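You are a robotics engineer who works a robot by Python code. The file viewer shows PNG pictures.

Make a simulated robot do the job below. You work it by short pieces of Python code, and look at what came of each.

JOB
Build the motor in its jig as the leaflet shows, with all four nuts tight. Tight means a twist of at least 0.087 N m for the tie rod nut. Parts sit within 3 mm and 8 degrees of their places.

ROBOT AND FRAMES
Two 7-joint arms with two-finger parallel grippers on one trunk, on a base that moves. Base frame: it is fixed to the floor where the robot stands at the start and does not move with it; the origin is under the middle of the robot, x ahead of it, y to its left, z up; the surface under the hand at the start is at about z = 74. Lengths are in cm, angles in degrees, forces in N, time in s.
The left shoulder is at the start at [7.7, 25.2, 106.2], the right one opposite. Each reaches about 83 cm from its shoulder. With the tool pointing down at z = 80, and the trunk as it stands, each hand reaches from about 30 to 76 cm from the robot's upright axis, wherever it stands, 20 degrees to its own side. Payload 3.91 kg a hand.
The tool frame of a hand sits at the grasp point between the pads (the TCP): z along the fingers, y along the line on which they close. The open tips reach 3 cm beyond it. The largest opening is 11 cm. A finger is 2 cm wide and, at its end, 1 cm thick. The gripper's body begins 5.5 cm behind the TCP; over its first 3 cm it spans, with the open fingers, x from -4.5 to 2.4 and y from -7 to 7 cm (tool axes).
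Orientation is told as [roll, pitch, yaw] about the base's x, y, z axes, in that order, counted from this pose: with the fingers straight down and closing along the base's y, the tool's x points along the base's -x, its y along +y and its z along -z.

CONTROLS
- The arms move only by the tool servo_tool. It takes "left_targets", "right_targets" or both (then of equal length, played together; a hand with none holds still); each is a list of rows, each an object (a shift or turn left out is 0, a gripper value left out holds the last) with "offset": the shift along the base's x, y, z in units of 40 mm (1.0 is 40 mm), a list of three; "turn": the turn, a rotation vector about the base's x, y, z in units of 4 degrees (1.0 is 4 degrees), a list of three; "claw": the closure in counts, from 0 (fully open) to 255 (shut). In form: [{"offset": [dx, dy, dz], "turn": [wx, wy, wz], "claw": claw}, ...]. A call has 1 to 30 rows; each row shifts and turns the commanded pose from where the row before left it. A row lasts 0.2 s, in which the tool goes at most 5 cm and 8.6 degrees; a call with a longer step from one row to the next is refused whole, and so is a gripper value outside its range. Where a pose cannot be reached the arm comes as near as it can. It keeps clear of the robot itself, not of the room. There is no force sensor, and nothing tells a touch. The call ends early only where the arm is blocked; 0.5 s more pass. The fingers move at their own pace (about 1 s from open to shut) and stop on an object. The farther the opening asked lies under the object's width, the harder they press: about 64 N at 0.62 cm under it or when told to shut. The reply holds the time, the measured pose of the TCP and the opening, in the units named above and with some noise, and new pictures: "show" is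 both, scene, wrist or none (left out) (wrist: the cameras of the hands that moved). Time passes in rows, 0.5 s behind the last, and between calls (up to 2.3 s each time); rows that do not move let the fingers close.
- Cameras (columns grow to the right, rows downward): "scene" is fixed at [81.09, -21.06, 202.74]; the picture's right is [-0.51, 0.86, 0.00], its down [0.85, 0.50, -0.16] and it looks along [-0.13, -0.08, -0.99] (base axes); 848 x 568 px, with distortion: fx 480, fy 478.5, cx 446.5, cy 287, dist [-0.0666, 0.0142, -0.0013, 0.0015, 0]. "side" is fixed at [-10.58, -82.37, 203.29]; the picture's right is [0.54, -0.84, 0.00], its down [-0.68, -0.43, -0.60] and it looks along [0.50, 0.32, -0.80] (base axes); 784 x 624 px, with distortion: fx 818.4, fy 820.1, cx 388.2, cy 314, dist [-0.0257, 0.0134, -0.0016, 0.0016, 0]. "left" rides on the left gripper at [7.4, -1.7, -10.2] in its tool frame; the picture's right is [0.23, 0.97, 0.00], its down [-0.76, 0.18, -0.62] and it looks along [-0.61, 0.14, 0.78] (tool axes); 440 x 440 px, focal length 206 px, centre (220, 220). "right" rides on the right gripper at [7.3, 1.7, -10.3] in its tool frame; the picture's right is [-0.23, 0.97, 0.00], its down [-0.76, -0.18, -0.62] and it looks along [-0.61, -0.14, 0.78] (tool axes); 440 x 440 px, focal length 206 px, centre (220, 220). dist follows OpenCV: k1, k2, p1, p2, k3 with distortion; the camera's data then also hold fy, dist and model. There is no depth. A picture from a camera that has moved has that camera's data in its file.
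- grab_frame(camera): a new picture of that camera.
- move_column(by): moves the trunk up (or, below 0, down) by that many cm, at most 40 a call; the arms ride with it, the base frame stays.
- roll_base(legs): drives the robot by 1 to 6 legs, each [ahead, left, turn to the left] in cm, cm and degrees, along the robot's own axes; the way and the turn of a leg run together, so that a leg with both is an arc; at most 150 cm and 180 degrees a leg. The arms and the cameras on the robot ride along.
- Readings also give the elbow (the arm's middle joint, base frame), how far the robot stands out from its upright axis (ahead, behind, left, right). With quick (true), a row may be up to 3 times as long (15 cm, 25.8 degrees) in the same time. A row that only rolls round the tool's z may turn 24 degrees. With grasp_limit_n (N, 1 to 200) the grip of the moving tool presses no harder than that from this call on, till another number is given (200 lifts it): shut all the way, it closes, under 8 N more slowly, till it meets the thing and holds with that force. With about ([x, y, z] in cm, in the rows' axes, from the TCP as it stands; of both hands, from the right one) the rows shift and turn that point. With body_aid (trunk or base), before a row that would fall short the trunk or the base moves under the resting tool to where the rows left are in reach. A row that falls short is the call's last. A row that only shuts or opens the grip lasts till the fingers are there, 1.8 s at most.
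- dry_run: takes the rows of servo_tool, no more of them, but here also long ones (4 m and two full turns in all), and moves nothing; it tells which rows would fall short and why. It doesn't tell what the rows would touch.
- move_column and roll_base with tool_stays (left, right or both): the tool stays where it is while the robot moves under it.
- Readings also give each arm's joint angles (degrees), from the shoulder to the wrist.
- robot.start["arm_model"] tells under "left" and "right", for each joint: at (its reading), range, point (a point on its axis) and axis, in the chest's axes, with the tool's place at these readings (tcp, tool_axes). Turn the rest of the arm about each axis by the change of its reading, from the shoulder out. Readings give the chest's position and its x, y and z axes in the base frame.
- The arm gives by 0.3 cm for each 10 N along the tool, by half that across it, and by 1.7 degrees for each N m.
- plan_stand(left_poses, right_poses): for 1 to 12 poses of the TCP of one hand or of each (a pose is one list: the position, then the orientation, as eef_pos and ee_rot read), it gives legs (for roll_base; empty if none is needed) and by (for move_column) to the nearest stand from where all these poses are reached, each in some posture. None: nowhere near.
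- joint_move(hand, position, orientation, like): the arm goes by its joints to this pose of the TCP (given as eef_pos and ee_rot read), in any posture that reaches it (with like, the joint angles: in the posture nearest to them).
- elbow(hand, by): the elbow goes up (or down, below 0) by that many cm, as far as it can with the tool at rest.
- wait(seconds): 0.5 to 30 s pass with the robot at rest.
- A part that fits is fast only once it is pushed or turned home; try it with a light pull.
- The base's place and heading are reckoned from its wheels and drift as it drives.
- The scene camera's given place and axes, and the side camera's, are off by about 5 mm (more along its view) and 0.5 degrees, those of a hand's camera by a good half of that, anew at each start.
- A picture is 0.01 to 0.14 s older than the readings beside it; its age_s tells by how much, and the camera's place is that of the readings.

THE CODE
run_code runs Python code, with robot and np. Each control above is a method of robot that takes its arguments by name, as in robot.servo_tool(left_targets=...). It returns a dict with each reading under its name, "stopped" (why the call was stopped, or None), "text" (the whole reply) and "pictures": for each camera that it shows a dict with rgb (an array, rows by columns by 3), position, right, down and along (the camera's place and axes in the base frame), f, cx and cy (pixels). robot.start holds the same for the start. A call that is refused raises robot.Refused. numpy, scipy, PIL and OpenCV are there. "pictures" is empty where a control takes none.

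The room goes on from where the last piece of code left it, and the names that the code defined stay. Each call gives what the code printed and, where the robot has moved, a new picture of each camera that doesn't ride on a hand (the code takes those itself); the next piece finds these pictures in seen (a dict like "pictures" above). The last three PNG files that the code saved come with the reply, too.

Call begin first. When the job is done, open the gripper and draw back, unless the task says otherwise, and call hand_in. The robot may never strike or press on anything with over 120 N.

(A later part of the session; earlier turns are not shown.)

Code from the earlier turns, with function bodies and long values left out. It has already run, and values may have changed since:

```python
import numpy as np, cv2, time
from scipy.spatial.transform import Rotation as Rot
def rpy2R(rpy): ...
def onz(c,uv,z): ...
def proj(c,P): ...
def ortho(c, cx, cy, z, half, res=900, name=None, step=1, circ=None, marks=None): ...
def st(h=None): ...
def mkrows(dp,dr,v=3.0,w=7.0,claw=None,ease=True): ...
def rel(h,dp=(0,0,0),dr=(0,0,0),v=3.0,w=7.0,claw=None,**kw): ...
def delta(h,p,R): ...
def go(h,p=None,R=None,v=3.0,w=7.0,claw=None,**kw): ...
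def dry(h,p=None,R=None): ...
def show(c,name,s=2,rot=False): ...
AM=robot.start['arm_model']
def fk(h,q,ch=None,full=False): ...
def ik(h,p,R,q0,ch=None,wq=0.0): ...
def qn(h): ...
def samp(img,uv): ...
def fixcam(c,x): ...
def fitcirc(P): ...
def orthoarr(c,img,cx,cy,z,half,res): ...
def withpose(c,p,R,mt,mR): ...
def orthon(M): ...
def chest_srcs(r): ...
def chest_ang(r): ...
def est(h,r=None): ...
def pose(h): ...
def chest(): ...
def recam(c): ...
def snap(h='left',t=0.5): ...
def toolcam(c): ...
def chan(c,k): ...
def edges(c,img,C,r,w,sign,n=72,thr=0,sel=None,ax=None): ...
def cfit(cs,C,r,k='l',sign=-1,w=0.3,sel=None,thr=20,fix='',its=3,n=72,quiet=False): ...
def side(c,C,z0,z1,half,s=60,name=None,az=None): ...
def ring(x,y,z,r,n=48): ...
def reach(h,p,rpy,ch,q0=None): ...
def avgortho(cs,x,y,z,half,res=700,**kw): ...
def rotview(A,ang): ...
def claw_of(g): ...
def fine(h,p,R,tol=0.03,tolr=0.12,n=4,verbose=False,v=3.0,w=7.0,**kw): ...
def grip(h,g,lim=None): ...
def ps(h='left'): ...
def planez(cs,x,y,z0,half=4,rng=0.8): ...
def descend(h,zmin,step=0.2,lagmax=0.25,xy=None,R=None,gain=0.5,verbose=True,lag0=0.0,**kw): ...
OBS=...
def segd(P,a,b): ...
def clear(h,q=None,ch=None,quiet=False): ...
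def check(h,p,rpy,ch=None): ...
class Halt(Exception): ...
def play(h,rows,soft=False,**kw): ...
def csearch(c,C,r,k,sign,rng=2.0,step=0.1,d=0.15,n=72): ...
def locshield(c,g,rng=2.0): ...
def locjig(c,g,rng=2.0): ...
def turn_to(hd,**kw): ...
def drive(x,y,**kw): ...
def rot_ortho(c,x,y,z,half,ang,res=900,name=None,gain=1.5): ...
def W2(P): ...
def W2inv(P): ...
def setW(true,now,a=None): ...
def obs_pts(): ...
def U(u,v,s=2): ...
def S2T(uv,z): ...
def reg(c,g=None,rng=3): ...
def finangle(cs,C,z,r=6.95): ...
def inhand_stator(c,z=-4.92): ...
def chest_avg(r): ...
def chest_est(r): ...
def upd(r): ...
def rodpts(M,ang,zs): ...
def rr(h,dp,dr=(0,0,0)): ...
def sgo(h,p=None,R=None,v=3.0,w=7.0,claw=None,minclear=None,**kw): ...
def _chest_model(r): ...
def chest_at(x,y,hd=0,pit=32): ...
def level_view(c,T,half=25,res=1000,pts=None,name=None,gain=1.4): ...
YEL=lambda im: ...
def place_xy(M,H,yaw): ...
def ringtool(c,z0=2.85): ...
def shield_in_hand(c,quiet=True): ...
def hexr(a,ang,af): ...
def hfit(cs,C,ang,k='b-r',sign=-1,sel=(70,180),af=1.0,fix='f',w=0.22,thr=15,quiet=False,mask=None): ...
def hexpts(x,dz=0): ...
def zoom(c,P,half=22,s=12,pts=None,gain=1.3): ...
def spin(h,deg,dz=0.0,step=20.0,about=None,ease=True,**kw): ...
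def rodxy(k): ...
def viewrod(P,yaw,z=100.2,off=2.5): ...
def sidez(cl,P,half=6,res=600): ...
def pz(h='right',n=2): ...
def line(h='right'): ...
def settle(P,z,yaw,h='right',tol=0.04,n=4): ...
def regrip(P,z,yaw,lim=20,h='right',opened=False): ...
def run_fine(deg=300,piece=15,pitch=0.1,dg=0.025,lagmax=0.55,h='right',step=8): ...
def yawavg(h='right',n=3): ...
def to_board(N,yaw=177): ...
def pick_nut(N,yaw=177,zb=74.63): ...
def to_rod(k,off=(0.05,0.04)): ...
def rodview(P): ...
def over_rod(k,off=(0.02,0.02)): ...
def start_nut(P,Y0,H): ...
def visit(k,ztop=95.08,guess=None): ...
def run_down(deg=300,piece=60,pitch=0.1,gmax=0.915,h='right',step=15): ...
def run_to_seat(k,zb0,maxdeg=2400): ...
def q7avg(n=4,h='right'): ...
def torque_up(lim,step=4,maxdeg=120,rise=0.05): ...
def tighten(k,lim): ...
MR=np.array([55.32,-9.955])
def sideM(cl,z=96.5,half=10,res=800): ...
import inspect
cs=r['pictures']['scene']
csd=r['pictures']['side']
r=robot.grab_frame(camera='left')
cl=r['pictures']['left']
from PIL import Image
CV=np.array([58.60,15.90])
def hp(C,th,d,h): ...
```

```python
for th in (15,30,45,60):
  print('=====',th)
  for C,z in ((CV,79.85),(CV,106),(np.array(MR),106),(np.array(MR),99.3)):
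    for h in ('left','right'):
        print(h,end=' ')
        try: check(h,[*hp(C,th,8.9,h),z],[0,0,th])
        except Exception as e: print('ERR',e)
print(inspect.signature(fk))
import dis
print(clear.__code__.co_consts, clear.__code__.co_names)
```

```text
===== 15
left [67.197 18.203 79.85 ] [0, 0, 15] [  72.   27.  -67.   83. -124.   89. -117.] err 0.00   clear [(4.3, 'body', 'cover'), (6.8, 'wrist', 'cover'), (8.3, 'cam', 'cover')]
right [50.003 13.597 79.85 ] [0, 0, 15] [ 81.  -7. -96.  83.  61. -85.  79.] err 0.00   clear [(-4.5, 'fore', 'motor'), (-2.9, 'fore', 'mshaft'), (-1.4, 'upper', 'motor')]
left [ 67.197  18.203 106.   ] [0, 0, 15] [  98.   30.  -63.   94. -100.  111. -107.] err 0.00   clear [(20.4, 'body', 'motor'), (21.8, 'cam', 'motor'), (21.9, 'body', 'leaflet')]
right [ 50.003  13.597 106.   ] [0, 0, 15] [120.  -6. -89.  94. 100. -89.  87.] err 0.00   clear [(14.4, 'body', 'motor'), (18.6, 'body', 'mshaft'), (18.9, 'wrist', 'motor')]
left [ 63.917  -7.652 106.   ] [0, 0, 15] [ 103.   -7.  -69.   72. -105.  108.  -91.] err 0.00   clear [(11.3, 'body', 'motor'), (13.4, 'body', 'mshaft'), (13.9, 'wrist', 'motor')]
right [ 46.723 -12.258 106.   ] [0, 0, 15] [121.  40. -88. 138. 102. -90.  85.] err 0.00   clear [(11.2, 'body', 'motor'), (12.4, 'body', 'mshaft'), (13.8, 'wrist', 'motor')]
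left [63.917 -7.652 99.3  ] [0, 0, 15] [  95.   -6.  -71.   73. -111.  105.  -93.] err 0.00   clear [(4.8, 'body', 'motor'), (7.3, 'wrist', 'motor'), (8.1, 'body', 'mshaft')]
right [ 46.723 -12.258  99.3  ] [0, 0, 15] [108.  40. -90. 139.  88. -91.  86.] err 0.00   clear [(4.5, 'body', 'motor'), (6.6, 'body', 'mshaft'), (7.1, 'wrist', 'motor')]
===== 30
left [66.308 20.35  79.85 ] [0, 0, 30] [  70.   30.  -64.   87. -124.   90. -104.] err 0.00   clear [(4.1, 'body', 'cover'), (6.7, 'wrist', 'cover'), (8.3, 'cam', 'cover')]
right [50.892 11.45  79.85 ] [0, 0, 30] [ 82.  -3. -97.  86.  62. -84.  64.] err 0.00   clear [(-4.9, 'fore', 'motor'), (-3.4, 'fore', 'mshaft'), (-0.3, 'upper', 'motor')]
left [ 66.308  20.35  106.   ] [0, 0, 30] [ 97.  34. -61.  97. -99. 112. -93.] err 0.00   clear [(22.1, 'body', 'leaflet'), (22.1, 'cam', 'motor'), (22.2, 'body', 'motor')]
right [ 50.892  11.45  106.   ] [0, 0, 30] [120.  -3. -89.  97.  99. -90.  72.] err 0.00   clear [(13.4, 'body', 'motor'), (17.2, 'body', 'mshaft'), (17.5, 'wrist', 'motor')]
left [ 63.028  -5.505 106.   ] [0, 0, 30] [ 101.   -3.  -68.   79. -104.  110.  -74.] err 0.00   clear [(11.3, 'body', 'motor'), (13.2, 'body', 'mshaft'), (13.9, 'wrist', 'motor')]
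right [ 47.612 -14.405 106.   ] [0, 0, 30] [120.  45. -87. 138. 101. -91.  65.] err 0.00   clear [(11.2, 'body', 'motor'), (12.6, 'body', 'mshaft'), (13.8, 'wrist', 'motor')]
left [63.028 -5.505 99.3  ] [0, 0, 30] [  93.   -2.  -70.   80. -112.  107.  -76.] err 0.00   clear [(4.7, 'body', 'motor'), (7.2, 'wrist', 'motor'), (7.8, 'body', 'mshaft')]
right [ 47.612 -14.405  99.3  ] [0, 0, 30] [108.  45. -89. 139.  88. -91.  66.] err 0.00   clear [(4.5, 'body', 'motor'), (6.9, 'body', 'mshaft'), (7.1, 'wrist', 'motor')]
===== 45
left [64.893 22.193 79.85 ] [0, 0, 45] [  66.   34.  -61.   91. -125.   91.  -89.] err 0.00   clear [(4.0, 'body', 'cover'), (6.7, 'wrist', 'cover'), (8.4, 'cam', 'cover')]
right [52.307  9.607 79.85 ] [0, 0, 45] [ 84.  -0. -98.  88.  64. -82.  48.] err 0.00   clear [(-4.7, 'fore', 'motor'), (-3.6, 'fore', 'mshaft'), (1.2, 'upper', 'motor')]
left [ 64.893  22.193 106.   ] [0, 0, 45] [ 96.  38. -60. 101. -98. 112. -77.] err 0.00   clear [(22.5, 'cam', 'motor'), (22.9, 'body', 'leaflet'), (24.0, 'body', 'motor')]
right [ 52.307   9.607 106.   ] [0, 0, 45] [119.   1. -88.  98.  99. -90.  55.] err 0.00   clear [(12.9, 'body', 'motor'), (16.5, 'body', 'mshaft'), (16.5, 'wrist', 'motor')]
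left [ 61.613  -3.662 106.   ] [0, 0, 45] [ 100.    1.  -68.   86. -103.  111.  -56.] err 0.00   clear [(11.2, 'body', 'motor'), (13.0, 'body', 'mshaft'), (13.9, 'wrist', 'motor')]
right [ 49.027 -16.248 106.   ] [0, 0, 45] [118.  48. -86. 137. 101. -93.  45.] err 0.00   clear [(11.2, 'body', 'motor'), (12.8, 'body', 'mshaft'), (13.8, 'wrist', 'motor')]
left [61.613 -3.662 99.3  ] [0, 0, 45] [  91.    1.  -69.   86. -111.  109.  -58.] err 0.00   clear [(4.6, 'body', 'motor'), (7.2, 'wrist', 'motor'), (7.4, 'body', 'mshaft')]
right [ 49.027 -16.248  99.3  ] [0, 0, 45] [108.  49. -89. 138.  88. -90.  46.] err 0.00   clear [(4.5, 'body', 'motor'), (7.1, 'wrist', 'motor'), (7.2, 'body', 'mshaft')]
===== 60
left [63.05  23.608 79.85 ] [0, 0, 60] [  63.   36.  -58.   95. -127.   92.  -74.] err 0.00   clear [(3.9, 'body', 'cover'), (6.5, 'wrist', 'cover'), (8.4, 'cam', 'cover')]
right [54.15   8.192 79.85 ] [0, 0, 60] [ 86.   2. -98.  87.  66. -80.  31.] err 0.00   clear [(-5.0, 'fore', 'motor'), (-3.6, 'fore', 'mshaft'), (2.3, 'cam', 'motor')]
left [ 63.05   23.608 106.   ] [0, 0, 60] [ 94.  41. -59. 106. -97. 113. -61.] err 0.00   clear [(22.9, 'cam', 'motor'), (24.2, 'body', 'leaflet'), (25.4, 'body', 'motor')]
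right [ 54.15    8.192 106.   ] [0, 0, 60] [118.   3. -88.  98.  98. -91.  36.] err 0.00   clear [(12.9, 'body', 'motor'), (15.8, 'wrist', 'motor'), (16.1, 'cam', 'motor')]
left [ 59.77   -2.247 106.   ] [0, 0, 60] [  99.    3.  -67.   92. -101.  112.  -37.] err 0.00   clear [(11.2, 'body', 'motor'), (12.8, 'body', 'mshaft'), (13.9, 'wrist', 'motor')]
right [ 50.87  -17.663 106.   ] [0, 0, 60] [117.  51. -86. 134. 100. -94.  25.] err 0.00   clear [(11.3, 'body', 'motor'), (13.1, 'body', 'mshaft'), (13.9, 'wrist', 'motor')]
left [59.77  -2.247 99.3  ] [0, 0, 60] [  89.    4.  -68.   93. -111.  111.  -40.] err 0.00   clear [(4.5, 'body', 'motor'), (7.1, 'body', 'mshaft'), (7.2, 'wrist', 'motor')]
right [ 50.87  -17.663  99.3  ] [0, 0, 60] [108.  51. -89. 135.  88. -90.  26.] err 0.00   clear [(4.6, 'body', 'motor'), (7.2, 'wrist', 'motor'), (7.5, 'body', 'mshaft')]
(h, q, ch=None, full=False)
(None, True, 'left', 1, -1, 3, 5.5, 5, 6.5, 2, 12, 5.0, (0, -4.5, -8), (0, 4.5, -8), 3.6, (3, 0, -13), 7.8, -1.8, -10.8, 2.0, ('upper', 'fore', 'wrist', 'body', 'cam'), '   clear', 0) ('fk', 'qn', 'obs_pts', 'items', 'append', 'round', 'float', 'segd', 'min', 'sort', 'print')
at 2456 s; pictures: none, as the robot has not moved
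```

```python
out=fk('right',np.array([84,0,-98,88,64,-82,48.]),full=True)
for o in out: print(np.round(np.array(o),1) if not isinstance(o,(list,tuple)) else [np.round(a,1) for a in o])
out=fk('right',qn('right'),full=True)
for o in out: print(np.round(np.array(o),1) if not isinstance(o,(list,tuple)) else [np.round(a,1) for a in o])
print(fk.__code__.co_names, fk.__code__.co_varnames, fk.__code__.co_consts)
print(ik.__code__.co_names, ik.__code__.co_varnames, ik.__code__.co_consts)
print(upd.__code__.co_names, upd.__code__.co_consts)
r=upd(robot.wait(seconds=0.5)); print(r['text'] if r else None)
```

```text
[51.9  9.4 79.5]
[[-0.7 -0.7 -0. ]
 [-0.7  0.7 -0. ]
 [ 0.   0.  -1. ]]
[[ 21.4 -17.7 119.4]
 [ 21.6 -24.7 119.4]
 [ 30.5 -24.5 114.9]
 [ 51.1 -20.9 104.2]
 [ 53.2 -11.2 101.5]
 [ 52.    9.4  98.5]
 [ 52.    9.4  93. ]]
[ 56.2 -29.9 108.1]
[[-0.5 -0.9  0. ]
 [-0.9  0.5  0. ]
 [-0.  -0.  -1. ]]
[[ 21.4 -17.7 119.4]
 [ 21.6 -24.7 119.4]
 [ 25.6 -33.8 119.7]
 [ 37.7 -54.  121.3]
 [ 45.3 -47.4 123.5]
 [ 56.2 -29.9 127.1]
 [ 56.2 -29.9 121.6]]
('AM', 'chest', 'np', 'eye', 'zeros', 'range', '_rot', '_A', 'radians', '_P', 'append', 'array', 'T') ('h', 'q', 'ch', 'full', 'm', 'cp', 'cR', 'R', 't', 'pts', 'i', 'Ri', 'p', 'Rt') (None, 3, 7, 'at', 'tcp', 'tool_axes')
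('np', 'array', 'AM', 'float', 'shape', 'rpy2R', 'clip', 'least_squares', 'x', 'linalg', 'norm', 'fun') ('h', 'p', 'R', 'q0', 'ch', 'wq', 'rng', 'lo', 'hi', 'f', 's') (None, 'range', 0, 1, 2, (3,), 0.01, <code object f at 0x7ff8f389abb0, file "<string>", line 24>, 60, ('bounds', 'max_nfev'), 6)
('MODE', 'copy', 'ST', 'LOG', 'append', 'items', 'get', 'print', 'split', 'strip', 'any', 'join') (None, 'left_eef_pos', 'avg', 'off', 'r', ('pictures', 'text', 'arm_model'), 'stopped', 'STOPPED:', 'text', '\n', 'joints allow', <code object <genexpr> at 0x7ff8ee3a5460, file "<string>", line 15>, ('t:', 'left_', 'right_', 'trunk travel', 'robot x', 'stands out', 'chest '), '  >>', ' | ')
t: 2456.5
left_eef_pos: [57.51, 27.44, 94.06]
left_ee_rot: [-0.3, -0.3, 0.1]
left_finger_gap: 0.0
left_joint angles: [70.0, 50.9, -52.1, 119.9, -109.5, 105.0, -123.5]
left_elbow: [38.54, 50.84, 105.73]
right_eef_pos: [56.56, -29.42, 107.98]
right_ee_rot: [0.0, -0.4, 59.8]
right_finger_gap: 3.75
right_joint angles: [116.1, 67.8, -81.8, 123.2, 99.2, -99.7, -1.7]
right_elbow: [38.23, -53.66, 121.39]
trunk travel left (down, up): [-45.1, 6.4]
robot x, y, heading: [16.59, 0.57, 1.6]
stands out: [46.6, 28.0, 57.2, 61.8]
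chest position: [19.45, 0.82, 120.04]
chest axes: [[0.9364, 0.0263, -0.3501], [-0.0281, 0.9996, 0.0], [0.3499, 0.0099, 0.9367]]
at 2456 s; pictures: scene, side
```

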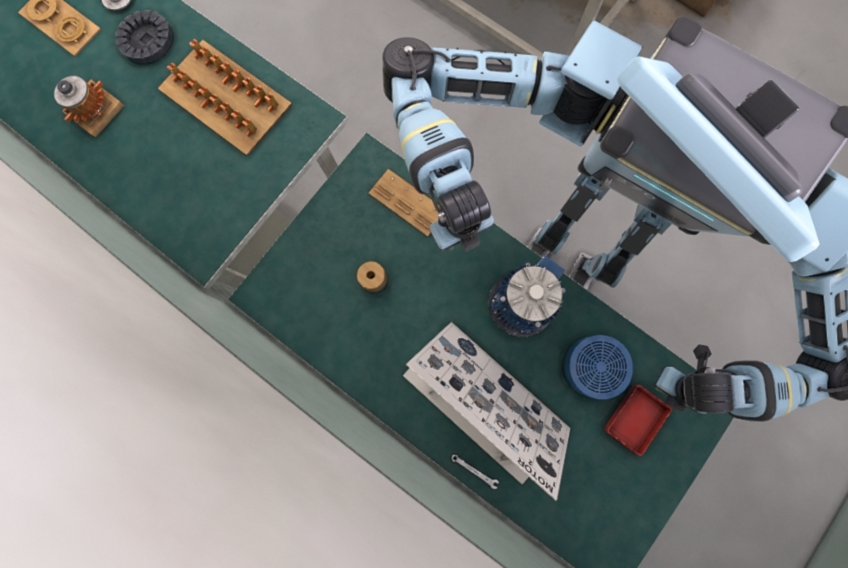

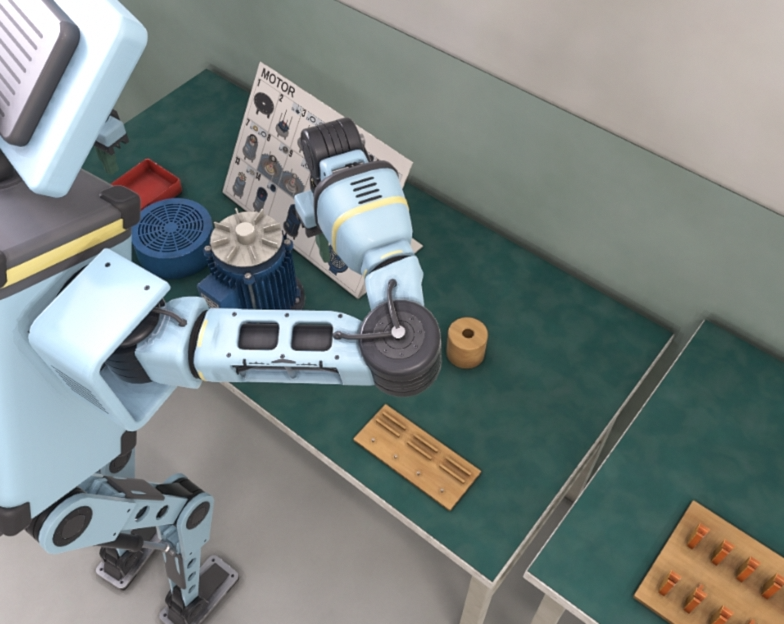

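```python
from scipy.optimize import least_squares
def ik_el(h,p,rpy,elz,q0):
    rng=np.array([j['range'] for j in robot.start['arm_model'][h]['joints']]) if 'joints' in robot.start['arm_model'][h] else None
    R=rpy2R(rpy)
    def f(q):
        P,RR,pts=fk(h,q,full=True)
        return np.r_[P-p, 20*Rot.from_matrix(RR@R.T).as_rotvec(), 0.3*(np.array(pts)[3][2]-elz)]
    lo,hi=RNG[h]
    s=least_squares(f,np.clip(q0,lo+0.1,hi-0.1),bounds=(lo,hi))
    return s.x,np.linalg.norm(s.fun[:6]),np.array(fk(h,s.x,full=True)[2])[3]
print(AM['right'].keys())
RNG={h:(np.array(AM[h]['range'])[:,0].astype(float),np.array(AM[h]['range'])[:,1].astype(float)) for h in AM} if 'range' in AM['right'] else None
print(RNG)
def ik_el(h,p,rpy,elz,q0):
    R=rpy2R(rpy)
    def f(q):
        P,RR,pts=fk(h,q,full=True)
        return np.r_[P-p, 20*Rot.from_matrix(RR@R.T).as_rotvec(), 0.3*(np.array(pts)[3][2]-elz)]
    lo,hi=RNG[h]
    s=least_squares(f,np.clip(q0,lo+0.1,hi-0.1),bounds=(lo,hi))
    return s.x,np.linalg.norm(s.fun[:6]),np.array(fk(h,s.x,full=True)[2])[3]
for th in (20,45,135):
    print('== th',th)
    q=np.array([84,0,-98,88,64,-82,48.+45-th])
    for elz in (106,110,114,118,122,125):
        q,e,el=ik_el('right',np.r_[hp(CV,th,8.9,'right'),80.2],[0,0,th],elz,q)
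        print(elz,np.round(q),round(e,2),np.round(el,1),end=' '); clear('right',q)
```

```text
dict_keys(['at', 'range', 'point', 'axis', 'slides', 'tcp', 'tool_axes'])
{'left': (array([ -66.,  -23., -147.,    2., -164., -115., -172.]), array([170., 147., 147., 144., 164., 115., 172.])), 'right': (array([ -66.,  -23., -147.,    2., -164., -115., -172.]), array([170., 147., 147., 144., 164., 115., 172.]))}
== th 20
106 [  88.   -6. -102.   85.   68.  -79.   77.] 0.0 [ 51.3 -17.2 106. ]    clear [(-3.4, 'fore', 'motor'), (-1.7, 'fore', 'mshaft'), (1.4, 'upper', 'motor')]
110 [  96.   -9. -111.   85.   76.  -71.   80.] 0.0 [ 52.5 -16.  110. ]    clear [(-1.6, 'fore', 'motor'), (0.7, 'fore', 'mshaft'), (4.2, 'body', 'cover')]
114 [ 104.  -12. -119.   85.   85.  -62.   82.] 0.0 [ 52.8 -14.1 114. ]    clear [(0.3, 'fore', 'motor'), (3.3, 'fore', 'mshaft'), (4.2, 'body', 'cover')]
118 [ 111.  -18. -128.   85.   95.  -52.   82.] 0.0 [ 52.3 -11.5 118. ]    clear [(2.1, 'fore', 'motor'), (4.2, 'body', 'cover'), (5.9, 'fore', 'mshaft')]
122 [ 118.  -23. -136.   85.  106.  -43.   80.] 0.11 [ 51.   -8.9 121.2]    clear [(3.5, 'fore', 'motor'), (4.3, 'body', 'cover'), (5.9, 'body', 'motor')]
125 [ 119.  -23. -136.   86.  107.  -41.   80.] 0.46 [ 51.   -9.  121.8]    clear [(3.5, 'fore', 'motor'), (4.5, 'body', 'cover'), (5.6, 'body', 'motor')]
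== th 45
106 [  88.   -1. -101.   88.   67.  -79.   50.] 0.0 [ 52.  -20.5 106. ]    clear [(-3.9, 'fore', 'motor'), (-2.7, 'fore', 'mshaft'), (2.4, 'upper', 'motor')]
110 [  96.   -3. -110.   88.   75.  -71.   53.] 0.0 [ 53.2 -19.3 110. ]    clear [(-2.8, 'fore', 'motor'), (-0.6, 'fore', 'mshaft'), (3.9, 'body', 'motor')]
114 [ 104.   -6. -119.   88.   83.  -62.   54.] 0.0 [ 53.8 -17.4 114. ]    clear [(-1.5, 'fore', 'motor'), (1.6, 'fore', 'mshaft'), (3.9, 'body', 'motor')]
118 [ 111.  -12. -128.   88.   93.  -52.   55.] 0.0 [ 53.5 -14.8 118. ]    clear [(-0.1, 'fore', 'motor'), (3.7, 'fore', 'mshaft'), (3.9, 'body', 'motor')]
122 [ 120.  -19. -138.   88.  106.  -41.   52.] 0.0 [ 52.1 -11.2 122. ]    clear [(1.2, 'fore', 'motor'), (3.9, 'body', 'motor'), (4.2, 'body', 'cover')]
125 [ 124.  -23. -143.   88.  114.  -35.   49.] 0.15 [ 50.9  -9.2 123.8]    clear [(1.8, 'fore', 'motor'), (3.8, 'body', 'motor'), (4.3, 'body', 'cover')]
== th 135
106 [ 87.  -6. -91.  58.  69. -79. -66.] 0.0 [ 51.3 -17.3 106. ]    clear [(-3.5, 'fore', 'motor'), (-2.0, 'fore', 'mshaft'), (1.4, 'upper', 'motor')]
110 [  95.   -8. -107.   58.   84.  -70.  -64.] 0.0 [ 52.6 -16.6 110. ]    clear [(-1.7, 'fore', 'motor'), (0.6, 'fore', 'mshaft'), (4.9, 'body', 'cover')]
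114 [ 104.  -11. -123.   58.  102.  -60.  -65.] 0.0 [ 53.1 -14.7 114. ]    clear [(-0.0, 'fore', 'motor'), (3.1, 'fore', 'mshaft'), (4.9, 'body', 'cover')]
118 [ 112.  -19. -141.   58.  126.  -49.  -71.] 0.0 [ 52.2 -11.3 118. ]    clear [(1.7, 'fore', 'motor'), (4.9, 'body', 'cover'), (5.6, 'body', 'motor')]
122 [ 115.  -21. -147.   60.  133.  -45.  -73.] 0.35 [ 51.7 -10.2 119.4]    clear [(2.2, 'fore', 'motor'), (5.1, 'body', 'cover'), (5.4, 'body', 'motor')]
125 [ 116.  -21. -147.   62.  133.  -44.  -72.] 0.67 [ 51.8 -10.4 119.9]    clear [(2.3, 'fore', 'motor'), (5.2, 'body', 'cover'), (5.2, 'body', 'motor')]
at 2456 s; pictures: none, as the robot has not moved
```

```python
OBS['motor']=(55.30,-9.96,8.0,95.3); OBS['mfan']=(55.30,-9.96,6.3,98.3)
TH=135
pl=hp(CV,TH,10.2,'left'); pr=hp(CV,TH,10.2,'right')
sgo('left',[*pl,94],[0,0,TH],v=3,w=9)
ps('left')
grip('left',4.0,60)
sgo('right',[56.5,-29.4,109],[0,0,TH],v=3,w=9)
ps('right')
sgo('right',[*pr,108],[0,0,TH],v=2.5)
st(); clear('right'); clear('left')
```

```text
Traceback (most recent call last):
  File "code195", line 5, in <module>
    sgo('left',[*pl,94],[0,0,TH],v=3,w=9)
    ~~~^^^^^^^^^^^^^^^^^^^^^^^^^^^^^^^^^^
Refused: row 2 steps farther than a row can; nothing moved
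at 2456 s; pictures: scene, side
```

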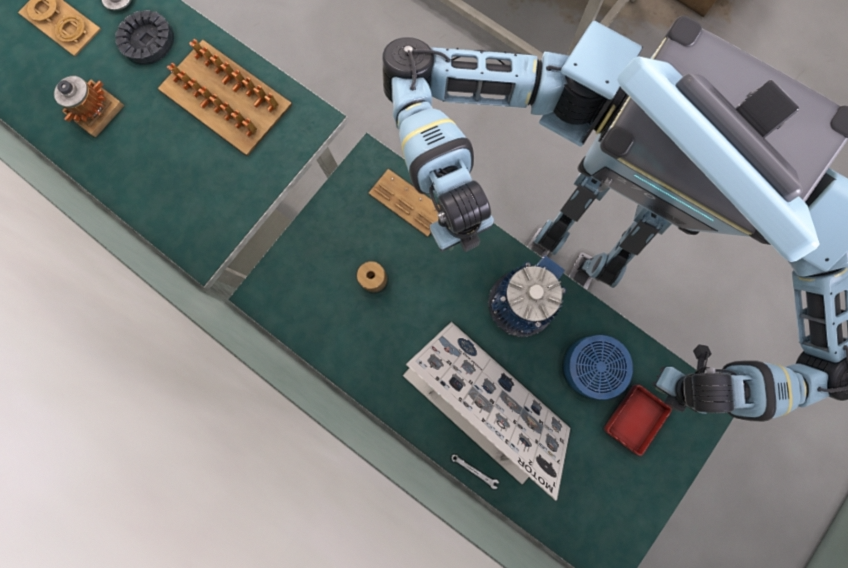

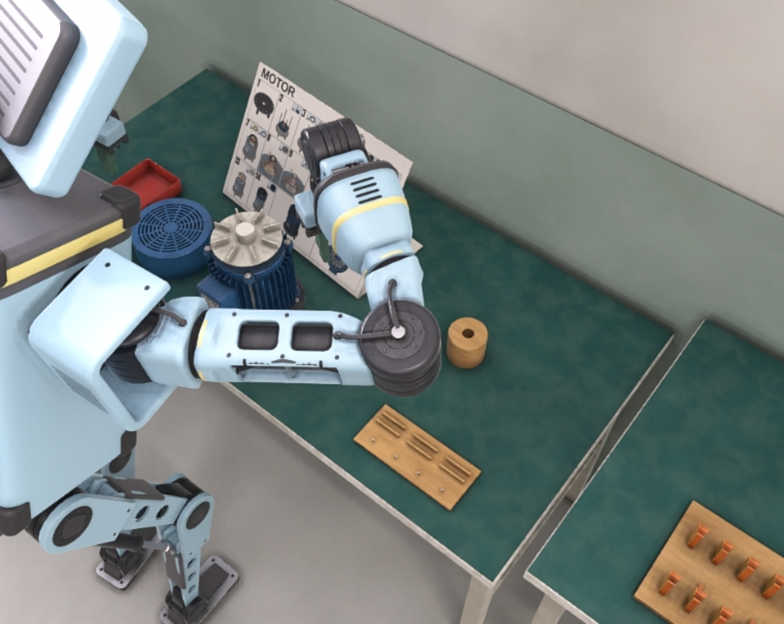

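```python
sgo('left',[*pl,94],[0,0,TH],v=3,w=7)
ps('left')
grip('left',4.0,60)
sgo('right',[56.5,-29.4,109],[0,0,TH],v=3,w=7)
ps('right')
sgo('right',[*pr,108],[0,0,TH],v=2.5)
st(); clear('right'); clear('left')
```

```text
left [51.363 23.107 93.927] [  0.111   0.095 135.212] gap 0.0 q [  73.   51.  -61.  131. -108.  103.   26.]
right [ 56.236 -29.643 108.876] [  0.011  -0.091 135.   ] gap 3.75 q [ 115.   67.  -79.  123.  100. -102.  -76.]
left [51.65, 23.43, 94.02] [0.0, 0.2, 135.0] gap 4.02 q [74.1, 51.6, -61.7, 131.3, -107.6, 102.7, 25.7] el [39.1, 50.97, 107.1]
right [66.03, 9.23, 107.9] [0.1, 0.0, 135.1] gap 3.75 q [116.0, -2.2, -83.9, 69.5, 93.2, -97.5, -61.1] el [55.15, -19.0, 122.7]
t 2468.9 base [16.59, 0.57, 1.6] chest [19.44, 0.82, 120.06] [-45.1, 6.4]
   clear [(17.0, 'body', 'mfan'), (18.4, 'fore', 'mshaft'), (18.5, 'fore', 'mfan')]
   clear [(18.0, 'body', 'cover'), (18.7, 'body', 'motor'), (19.7, 'body', 'mfan')]
at 2469 s; pictures: scene, side
```

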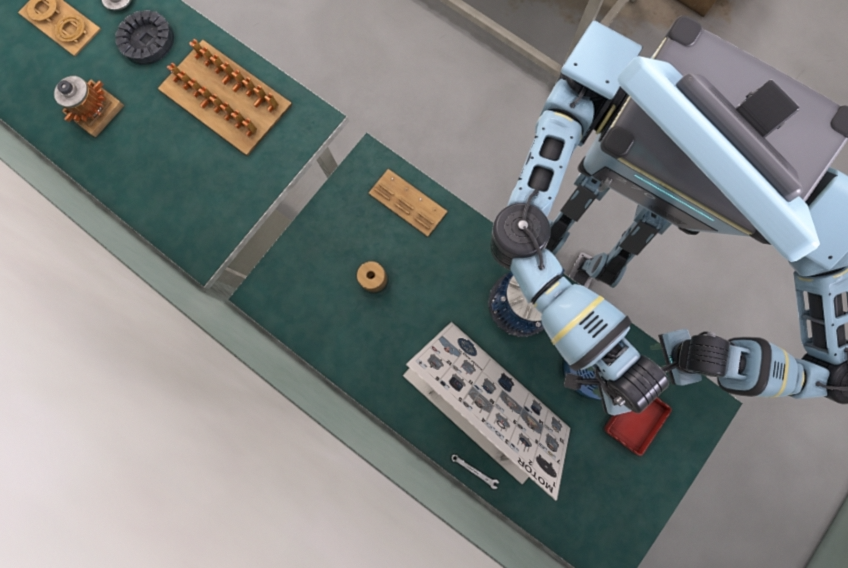

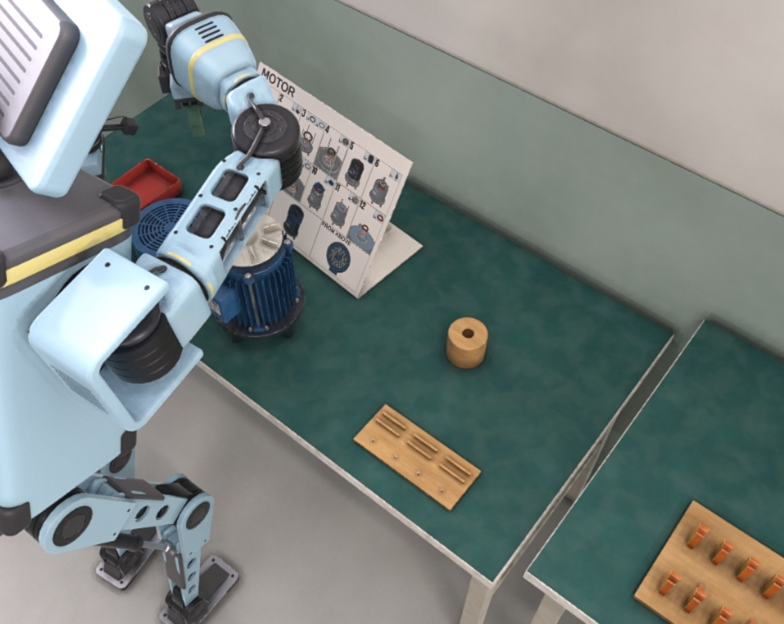

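```python
grip('right',4.0,60)
sgo('right',[*pr,96],[0,0,TH],v=2)
st('right'); clear('right')
r=upd(robot.elbow(hand='right',by=8))
st('right'); clear('right')
rel('right',[0,0,-2],v=1)
st('right'); clear('right')
rel('right',[0,0,2],v=1)
st('right'); clear('right')
upd(robot.wait(seconds=2))
st(); clear('right')
```

```text
right [66.15, 8.98, 96.04] [0.0, 0.0, 135.1] gap 4.04 q [105.1, -1.4, -90.6, 70.8, 85.3, -87.8, -61.0] el [54.85, -19.52, 116.74]
   clear [(8.4, 'body', 'mfan'), (8.8, 'body', 'motor'), (10.6, 'fore', 'mshaft')]
right [66.14, 8.95, 96.09] [-0.1, 0.1, 135.1] gap 4.04 q [122.2, -4.8, -114.4, 71.5, 109.7, -70.4, -63.0] el [54.46, -17.86, 124.47]
   clear [(8.3, 'body', 'mfan'), (8.8, 'body', 'motor'), (12.3, 'body', 'mshaft')]
right [66.26, 9.08, 93.94] [0.0, 0.1, 135.1] gap 4.04 q [119.6, -5.7, -116.1, 70.0, 108.9, -68.5, -63.4] el [54.16, -17.39, 123.48]
   clear [(7.5, 'body', 'motor'), (7.6, 'body', 'mfan'), (11.8, 'wrist', 'mfan')]
right [66.11, 9.06, 96.09] [0.0, 0.2, 135.0] gap 4.04 q [121.4, -4.9, -114.4, 71.0, 109.5, -70.4, -63.2] el [54.35, -17.91, 124.46]
   clear [(8.4, 'body', 'mfan'), (8.9, 'body', 'motor'), (12.3, 'body', 'mshaft')]
left [51.69, 23.54, 94.05] [0.0, 0.2, 135.0] gap 4.02 q [73.9, 51.6, -61.7, 131.3, -107.7, 102.6, 25.7] el [38.85, 51.21, 106.83]
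right [66.12, 9.05, 96.08] [0.0, 0.1, 135.0] gap 4.04 q [121.3, -4.9, -114.5, 71.0, 109.5, -70.3, -63.2] el [54.35, -17.91, 124.46]
t 2477.3 base [16.59, 0.57, 1.6] chest [19.28, 0.86, 119.98] [-45.1, 6.4]
   clear [(8.3, 'body', 'mfan'), (8.8, 'body', 'motor'), (12.3, 'body', 'mshaft')]
at 2477 s; pictures: scene, side
```

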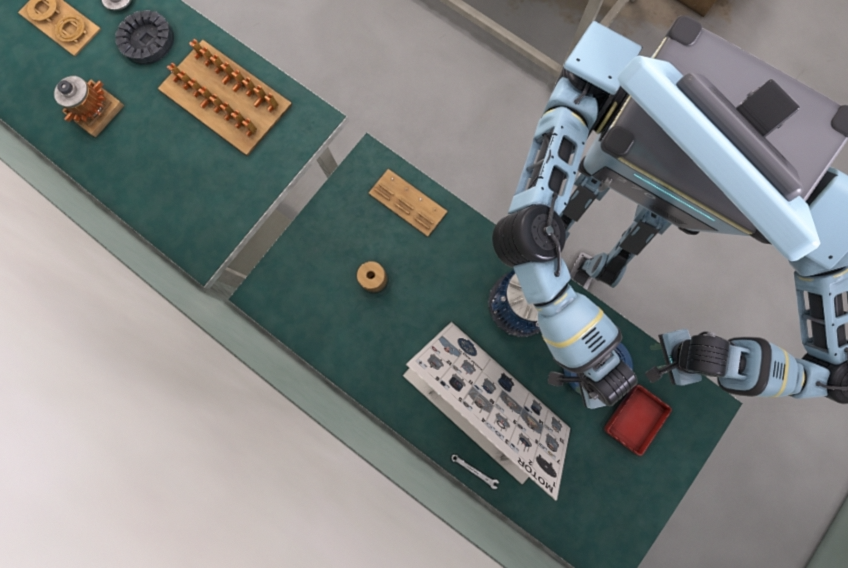

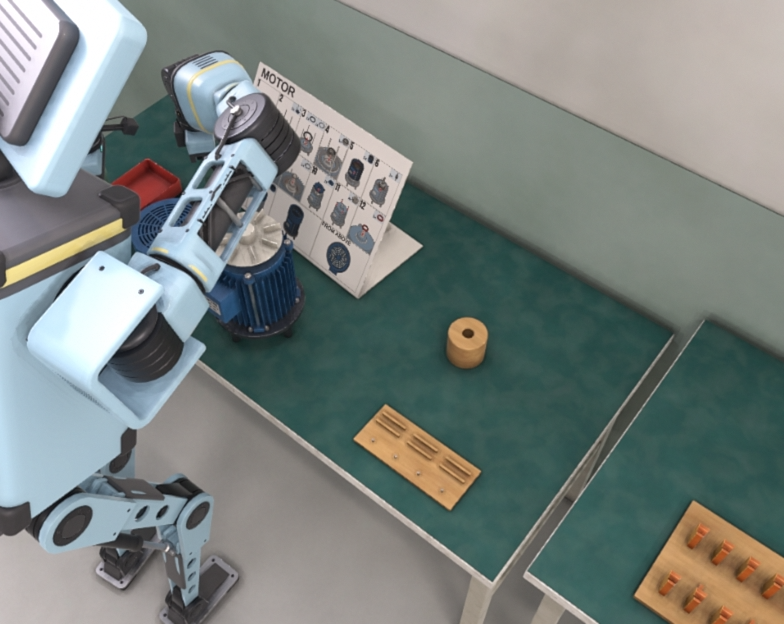

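```python
U=np.array([np.cos(np.radians(TH)),np.sin(np.radians(TH)),0.]); V=np.array([-U[1],U[0],0.])
def rows2(dl,dr_,v=1.0,rl=(0,0,0),rr=(0,0,0),ramp=3):
    dl=np.array(dl,float); dr_=np.array(dr_,float)
    L=max(np.linalg.norm(dl),np.linalg.norm(dr_),1e-6)
    n=int(np.ceil(L/v))
    if n>=3:
        n=min(30,n+ramp); w=np.array([min(1,(i+1)/(ramp+1),(n-i)/(ramp+1)) for i in range(n)])
    else: w=np.ones(max(n,1))
    w=w/w.sum()
    mk=lambda d,rv:[{'offset':list(map(float,d*a/4)),'turn':list(map(float,np.array(rv,float)*a/4))} for a in w]
    return mk(dl,rl),mk(dr_,rr)
def two(n=0,pr_=True):
    A=[(pose('left'),pose('right'))]
    for i in range(n): upd(robot.wait(seconds=0.5)); A.append((pose('left'),pose('right')))
    l=np.mean([a[0][0] for a in A],0); r=np.mean([a[1][0] for a in A],0)
    R0=rpy2R([0,0,TH])
    rl=np.mean([np.degrees(Rot.from_matrix(a[0][1]@R0.T).as_rotvec()) for a in A],0)
    rr=np.mean([np.degrees(Rot.from_matrix(a[1][1]@R0.T).as_rotvec()) for a in A],0)
    d=l-r; m=(l+r)/2
    if pr_: print('mid',np.round(m,2),'span %.2f lat %.2f dz %.2f'%(d@U,d@V,d[2]),'rotL(u,v,z)',np.round([rl@U,rl@V,rl[2]],1),'rotR',np.round([rr@U,rr@V,rr[2]],1))
    return m,d,rl,rr
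def go2(dl,dr_=None,v=1.0,rl=(0,0,0),rr=(0,0,0),test=True,n=0,pr_=True):
    if dr_ is None: dr_=dl
    a,b=rows2(dl,dr_,v,rl,rr)
    if test:
        t=robot.dry_run(left_targets=a,right_targets=b)['text']
        if 'all' not in t.lower() or 'short' in t.lower():
            print('DRY:',t)
            if test!='show': raise RuntimeError('dry')
    r=robot.servo_tool(left_targets=a,right_targets=b); upd(r)
    if r['stopped']: raise RuntimeError(r['stopped'])
    return two(n,pr_)
a,b=rows2([0,0,1],[0,0,1]); print(robot.dry_run(left_targets=a,right_targets=b)['text'])
two()
```

```text
every row is in reach
mid [58.63 15.86 95.03] span 20.46 lat 0.04 dz -2.05 rotL(u,v,z) [0.1 0.2 0.2] rotR [-0.   0.1 -0.1]
at 2477 s; pictures: scene, side
```

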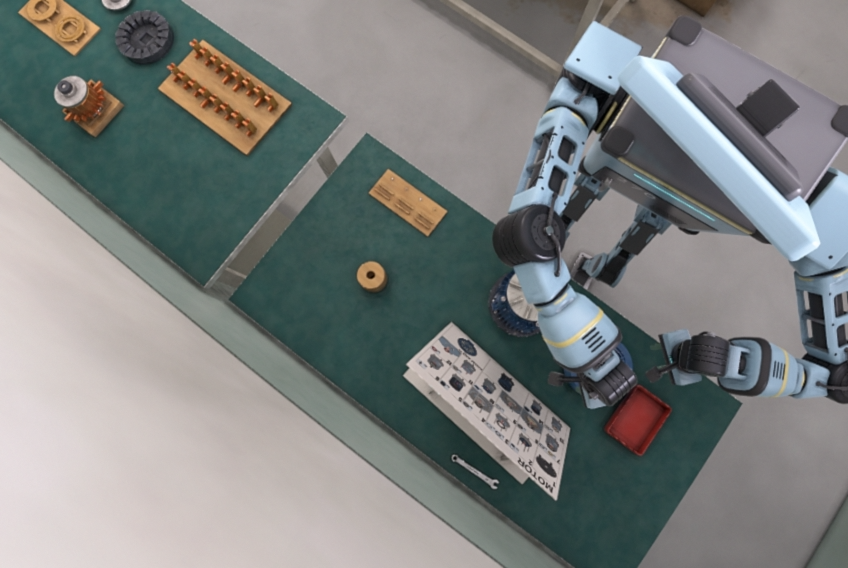

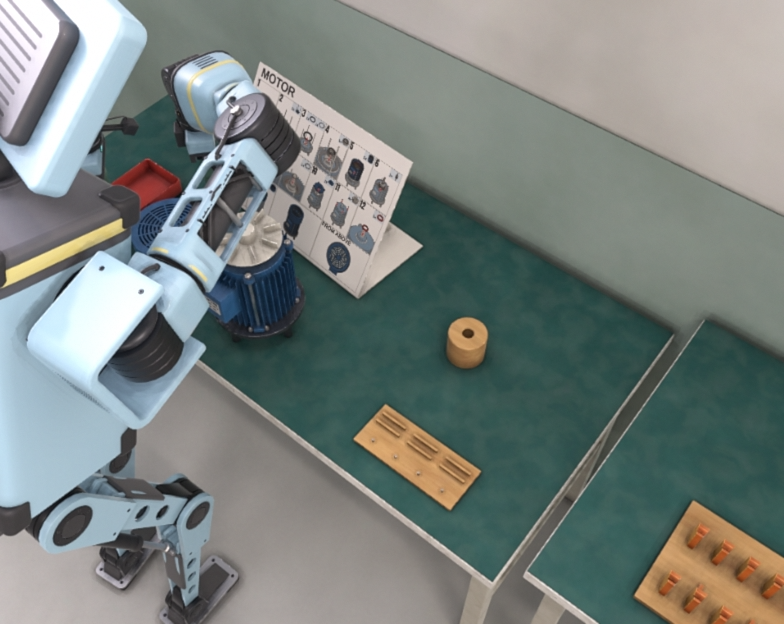

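```python
def go2(dl,dr_=None,v=1.0,rl=(0,0,0),rr=(0,0,0),test=True,n=0,pr_=True):
    if dr_ is None: dr_=dl
    a,b=rows2(dl,dr_,v,rl,rr)
    if test:
        t=robot.dry_run(left_targets=a,right_targets=b)['text']
        if not t.startswith('every row is in reach'):
            print('DRY:',t); raise RuntimeError('dry')
    r=robot.servo_tool(left_targets=a,right_targets=b); upd(r)
    if r['stopped']: raise RuntimeError(r['stopped'])
    return two(n,pr_)
m,d,rl,rr=two(1)
go2(-U*1.5+[0,0,2.05],U*1.5)
st()
go2([0,0,11],v=1.2); st()
D=np.r_[np.array(MR)-CV,0]
go2(D/2,v=1.2); st()
go2(D/2,v=1.2); st()
go2([0,0,-3],v=1.0); st(); clear('left'); clear('right')
a,b=rows2([0,0,-5],[0,0,-5]); print(robot.dry_run(left_targets=a,right_targets=b)['text'])
cl=snap('left'); cr=snap('right')
Image.fromarray(np.hstack([cl['rgb'],cr['rgb']])).resize((1760,880),Image.LANCZOS).save('b.png')
```

```text
mid [58.63 15.86 95.03] span 20.46 lat 0.04 dz -2.05 rotL(u,v,z) [0.1 0.2 0.2] rotR [-0.   0.1 -0.1]
mid [58.59 15.89 96.05] span 17.28 lat 0.09 dz 0.02 rotL(u,v,z) [0.1 0.2 0.1] rotR [-0.   0.1  0.1]
left [52.74, 22.39, 96.06] [0.0, 0.2, 135.0] gap 4.02 q [81.1, 49.8, -65.2, 129.7, -103.5, 102.6, 27.8] el [41.3, 49.84, 108.9]
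right [65.2, 9.96, 96.09] [0.0, 0.1, 135.0] gap 4.04 q [121.5, -6.2, -114.0, 71.7, 109.3, -70.3, -61.3] el [54.22, -17.08, 124.26]
t 2479.4 base [16.59, 0.57, 1.6] chest [19.39, 0.8, 119.92] [-45.1, 6.4]
mid [ 58.65  15.89 107.12] span 17.32 lat 0.12 dz 0.10 rotL(u,v,z) [0.1 0.2 0.1] rotR [-0.   0.1 -0. ]
left [52.79, 22.47, 107.13] [0.0, 0.2, 135.0] gap 4.02 q [107.0, 51.0, -72.0, 128.8, -82.2, 103.0, 31.8] el [42.99, 50.57, 118.82]
right [65.2, 10.17, 107.09] [-0.1, 0.1, 135.0] gap 4.04 q [131.5, -4.8, -107.6, 70.7, 116.3, -79.9, -63.5] el [52.89, -17.81, 130.23]
t 2482.2 base [16.59, 0.57, 1.6] chest [19.52, 0.87, 119.91] [-45.1, 6.4]
mid [ 56.97   2.92 107.09] span 17.50 lat 0.12 dz 0.02 rotL(u,v,z) [0.  0.1 0.1] rotR [-0.   0.1  0. ]
left [51.04, 9.37, 107.05] [-0.1, 0.1, 135.0] gap 4.02 q [112.4, 28.0, -79.2, 124.1, -82.0, 98.6, 50.4] el [51.2, 39.55, 120.98]
right [63.56, -2.81, 106.98] [-0.1, 0.1, 135.0] gap 4.04 q [135.3, 17.6, -110.2, 96.1, 112.8, -76.4, -61.9] el [52.17, -30.67, 132.08]
t 2485.3 base [16.59, 0.57, 1.6] chest [19.25, 0.75, 120.09] [-45.1, 6.4]
mid [ 55.47 -10.01 107.11] span 17.28 lat 0.08 dz -0.02 rotL(u,v,z) [0.  0.2 0.2] rotR [-0.1  0.1  0. ]
left [49.7, -3.56, 107.02] [0.0, 0.1, 135.0] gap 4.02 q [114.4, 4.9, -82.2, 109.2, -83.5, 96.2, 58.5] el [54.04, 26.94, 122.16]
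right [61.97, -15.65, 106.98] [-0.1, 0.1, 135.0] gap 4.04 q [139.7, 38.4, -115.4, 110.5, 109.5, -76.9, -68.7] el [47.01, -42.32, 131.93]
t 2488.6 base [16.59, 0.57, 1.6] chest [19.4, 0.9, 120.27] [-45.1, 6.4]
mid [ 55.42 -10.07 104.08] span 17.45 lat 0.07 dz 0.11 rotL(u,v,z) [0.  0.1 0. ] rotR [0.  0.1 0.1]
left [49.69, -3.48, 104.14] [0.0, 0.1, 135.0] gap 4.02 q [111.8, 5.1, -85.1, 110.2, -86.9, 94.1, 58.7] el [53.89, 27.24, 120.81]
right [61.89, -15.73, 103.84] [0.0, 0.1, 135.0] gap 4.04 q [136.4, 38.5, -116.6, 111.4, 105.8, -74.3, -67.5] el [47.75, -42.21, 130.48]
t 2490.1 base [16.59, 0.57, 1.6] chest [19.38, 0.9, 120.27] [-45.1, 6.4]
   clear [(10.2, 'body', 'mfan'), (10.3, 'body', 'mshaft'), (12.7, 'wrist', 'mshaft')]
   clear [(10.9, 'body', 'mfan'), (12.2, 'body', 'mshaft'), (13.3, 'wrist', 'mfan')]
every row is in reach
at 2491 s; pictures: scene, side, b.png
```

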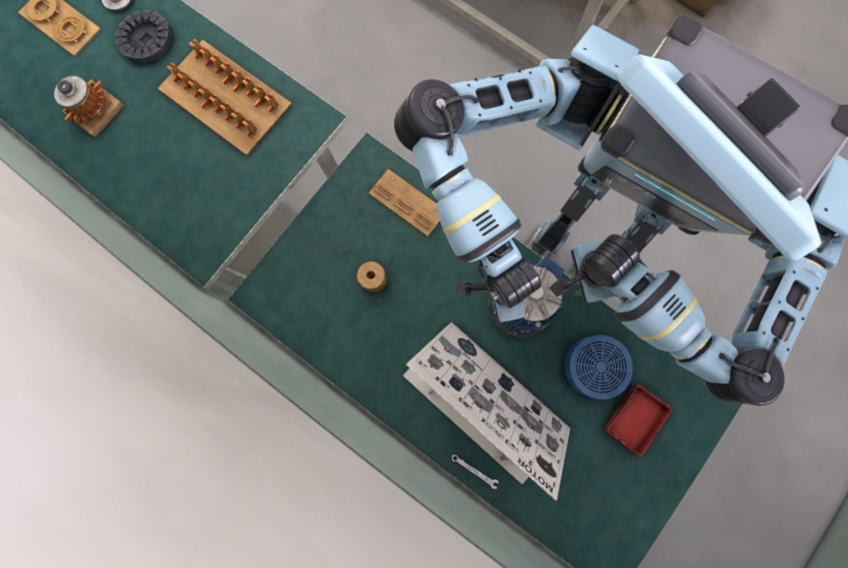

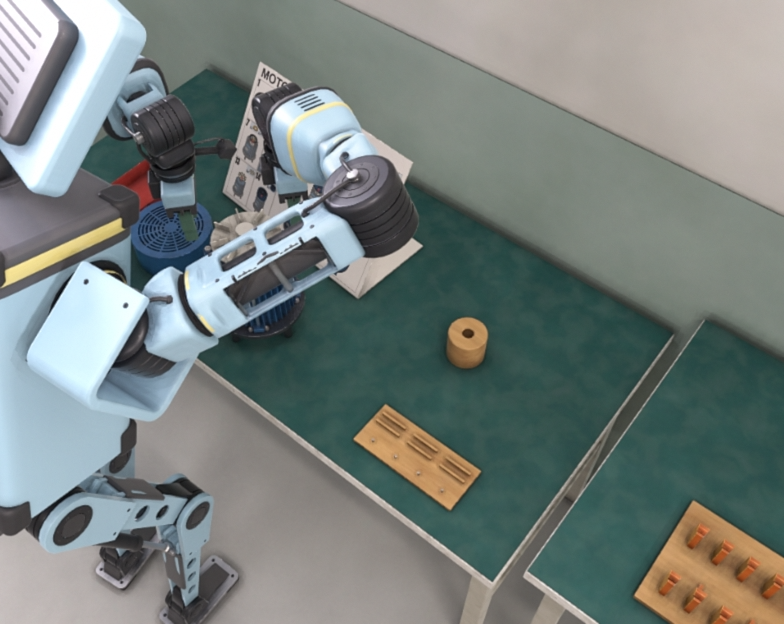

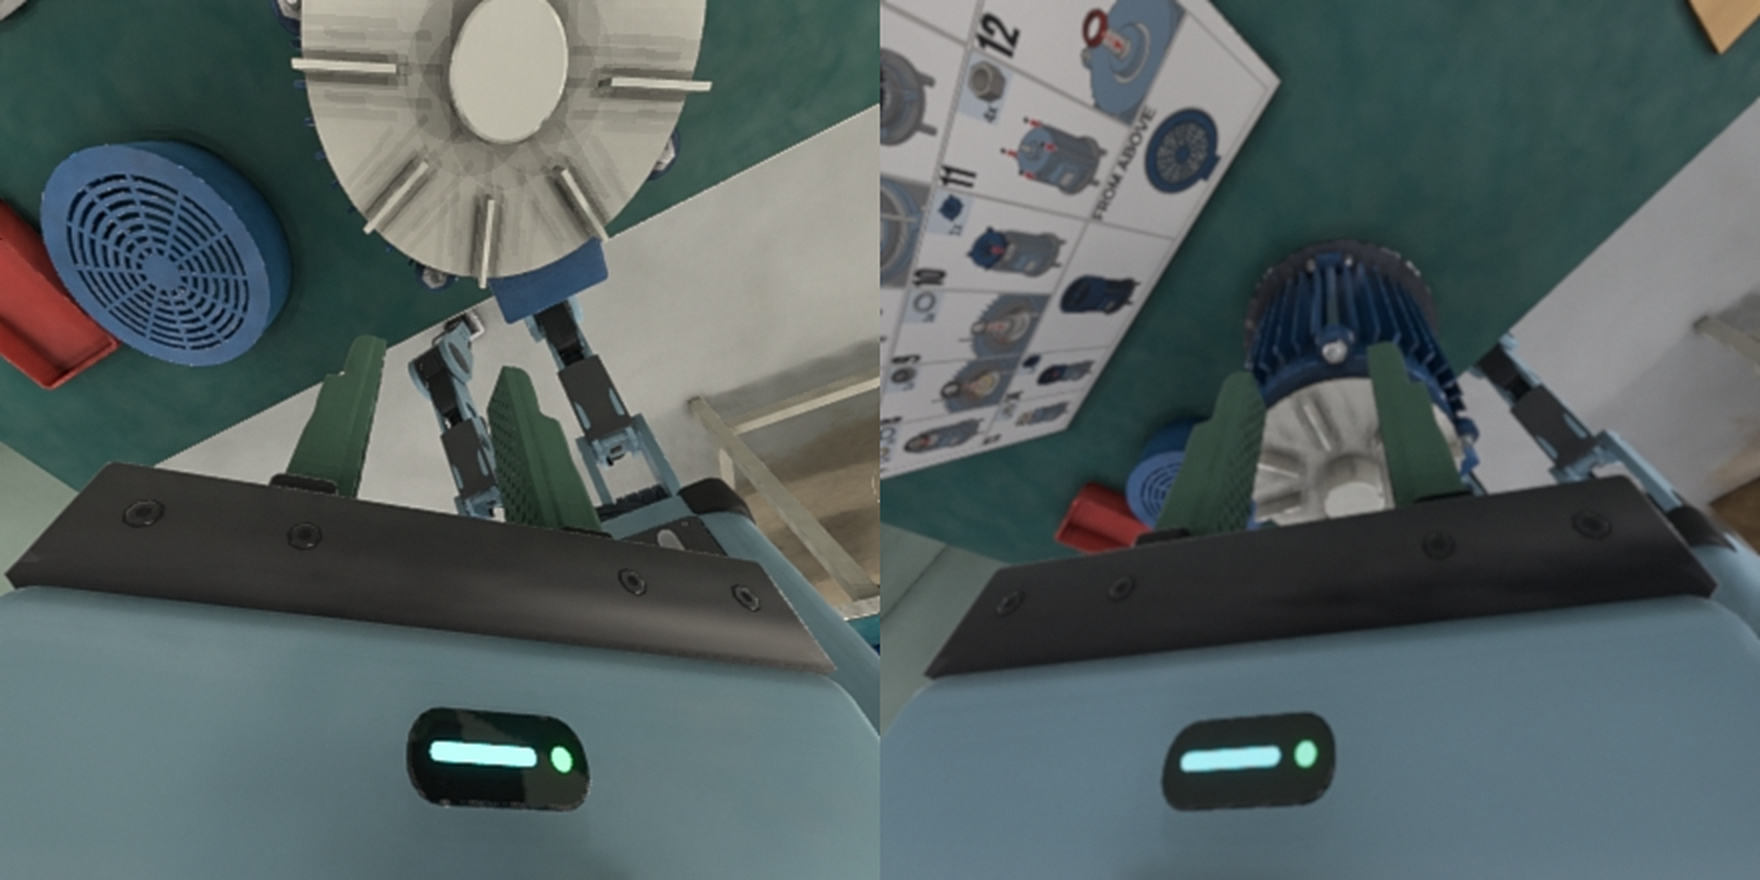

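```python
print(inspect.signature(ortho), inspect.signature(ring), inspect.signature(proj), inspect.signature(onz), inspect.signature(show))
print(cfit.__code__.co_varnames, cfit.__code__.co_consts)
refs=[]
for i in range(3):
    cl=snap('left'); cr=snap('right'); refs.append((cl,cr))
    print('disc',cfit([cl],np.array([*MR,96.82]),6.2,'l',-1,0.4,None,20,'z',quiet=True))
    print('hub',cfit([cl],np.array([*MR,99.1]),1.57,'l',-1,0.2,None,8,'z',quiet=True))
    print('discR',cfit([cr],np.array([*MR,96.7]),6.2,'l',-1,0.4,None,20,'zr',quiet=True))
print(cl['position'],cr['position'])
```

```text
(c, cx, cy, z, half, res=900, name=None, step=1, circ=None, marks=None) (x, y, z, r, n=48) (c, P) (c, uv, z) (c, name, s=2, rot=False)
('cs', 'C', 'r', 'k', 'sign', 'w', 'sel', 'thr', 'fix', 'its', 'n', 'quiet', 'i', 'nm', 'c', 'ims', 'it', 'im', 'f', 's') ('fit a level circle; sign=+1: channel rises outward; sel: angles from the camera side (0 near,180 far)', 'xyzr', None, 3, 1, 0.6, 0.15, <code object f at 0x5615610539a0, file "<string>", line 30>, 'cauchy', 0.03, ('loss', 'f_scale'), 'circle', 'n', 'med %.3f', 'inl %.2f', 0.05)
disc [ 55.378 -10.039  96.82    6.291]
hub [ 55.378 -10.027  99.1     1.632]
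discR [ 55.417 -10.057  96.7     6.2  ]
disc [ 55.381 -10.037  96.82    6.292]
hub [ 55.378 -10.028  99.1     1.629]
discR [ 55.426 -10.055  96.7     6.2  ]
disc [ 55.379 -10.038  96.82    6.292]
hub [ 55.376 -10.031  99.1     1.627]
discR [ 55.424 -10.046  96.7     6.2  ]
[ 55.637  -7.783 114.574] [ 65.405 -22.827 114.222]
at 2494 s; pictures: scene, side
```

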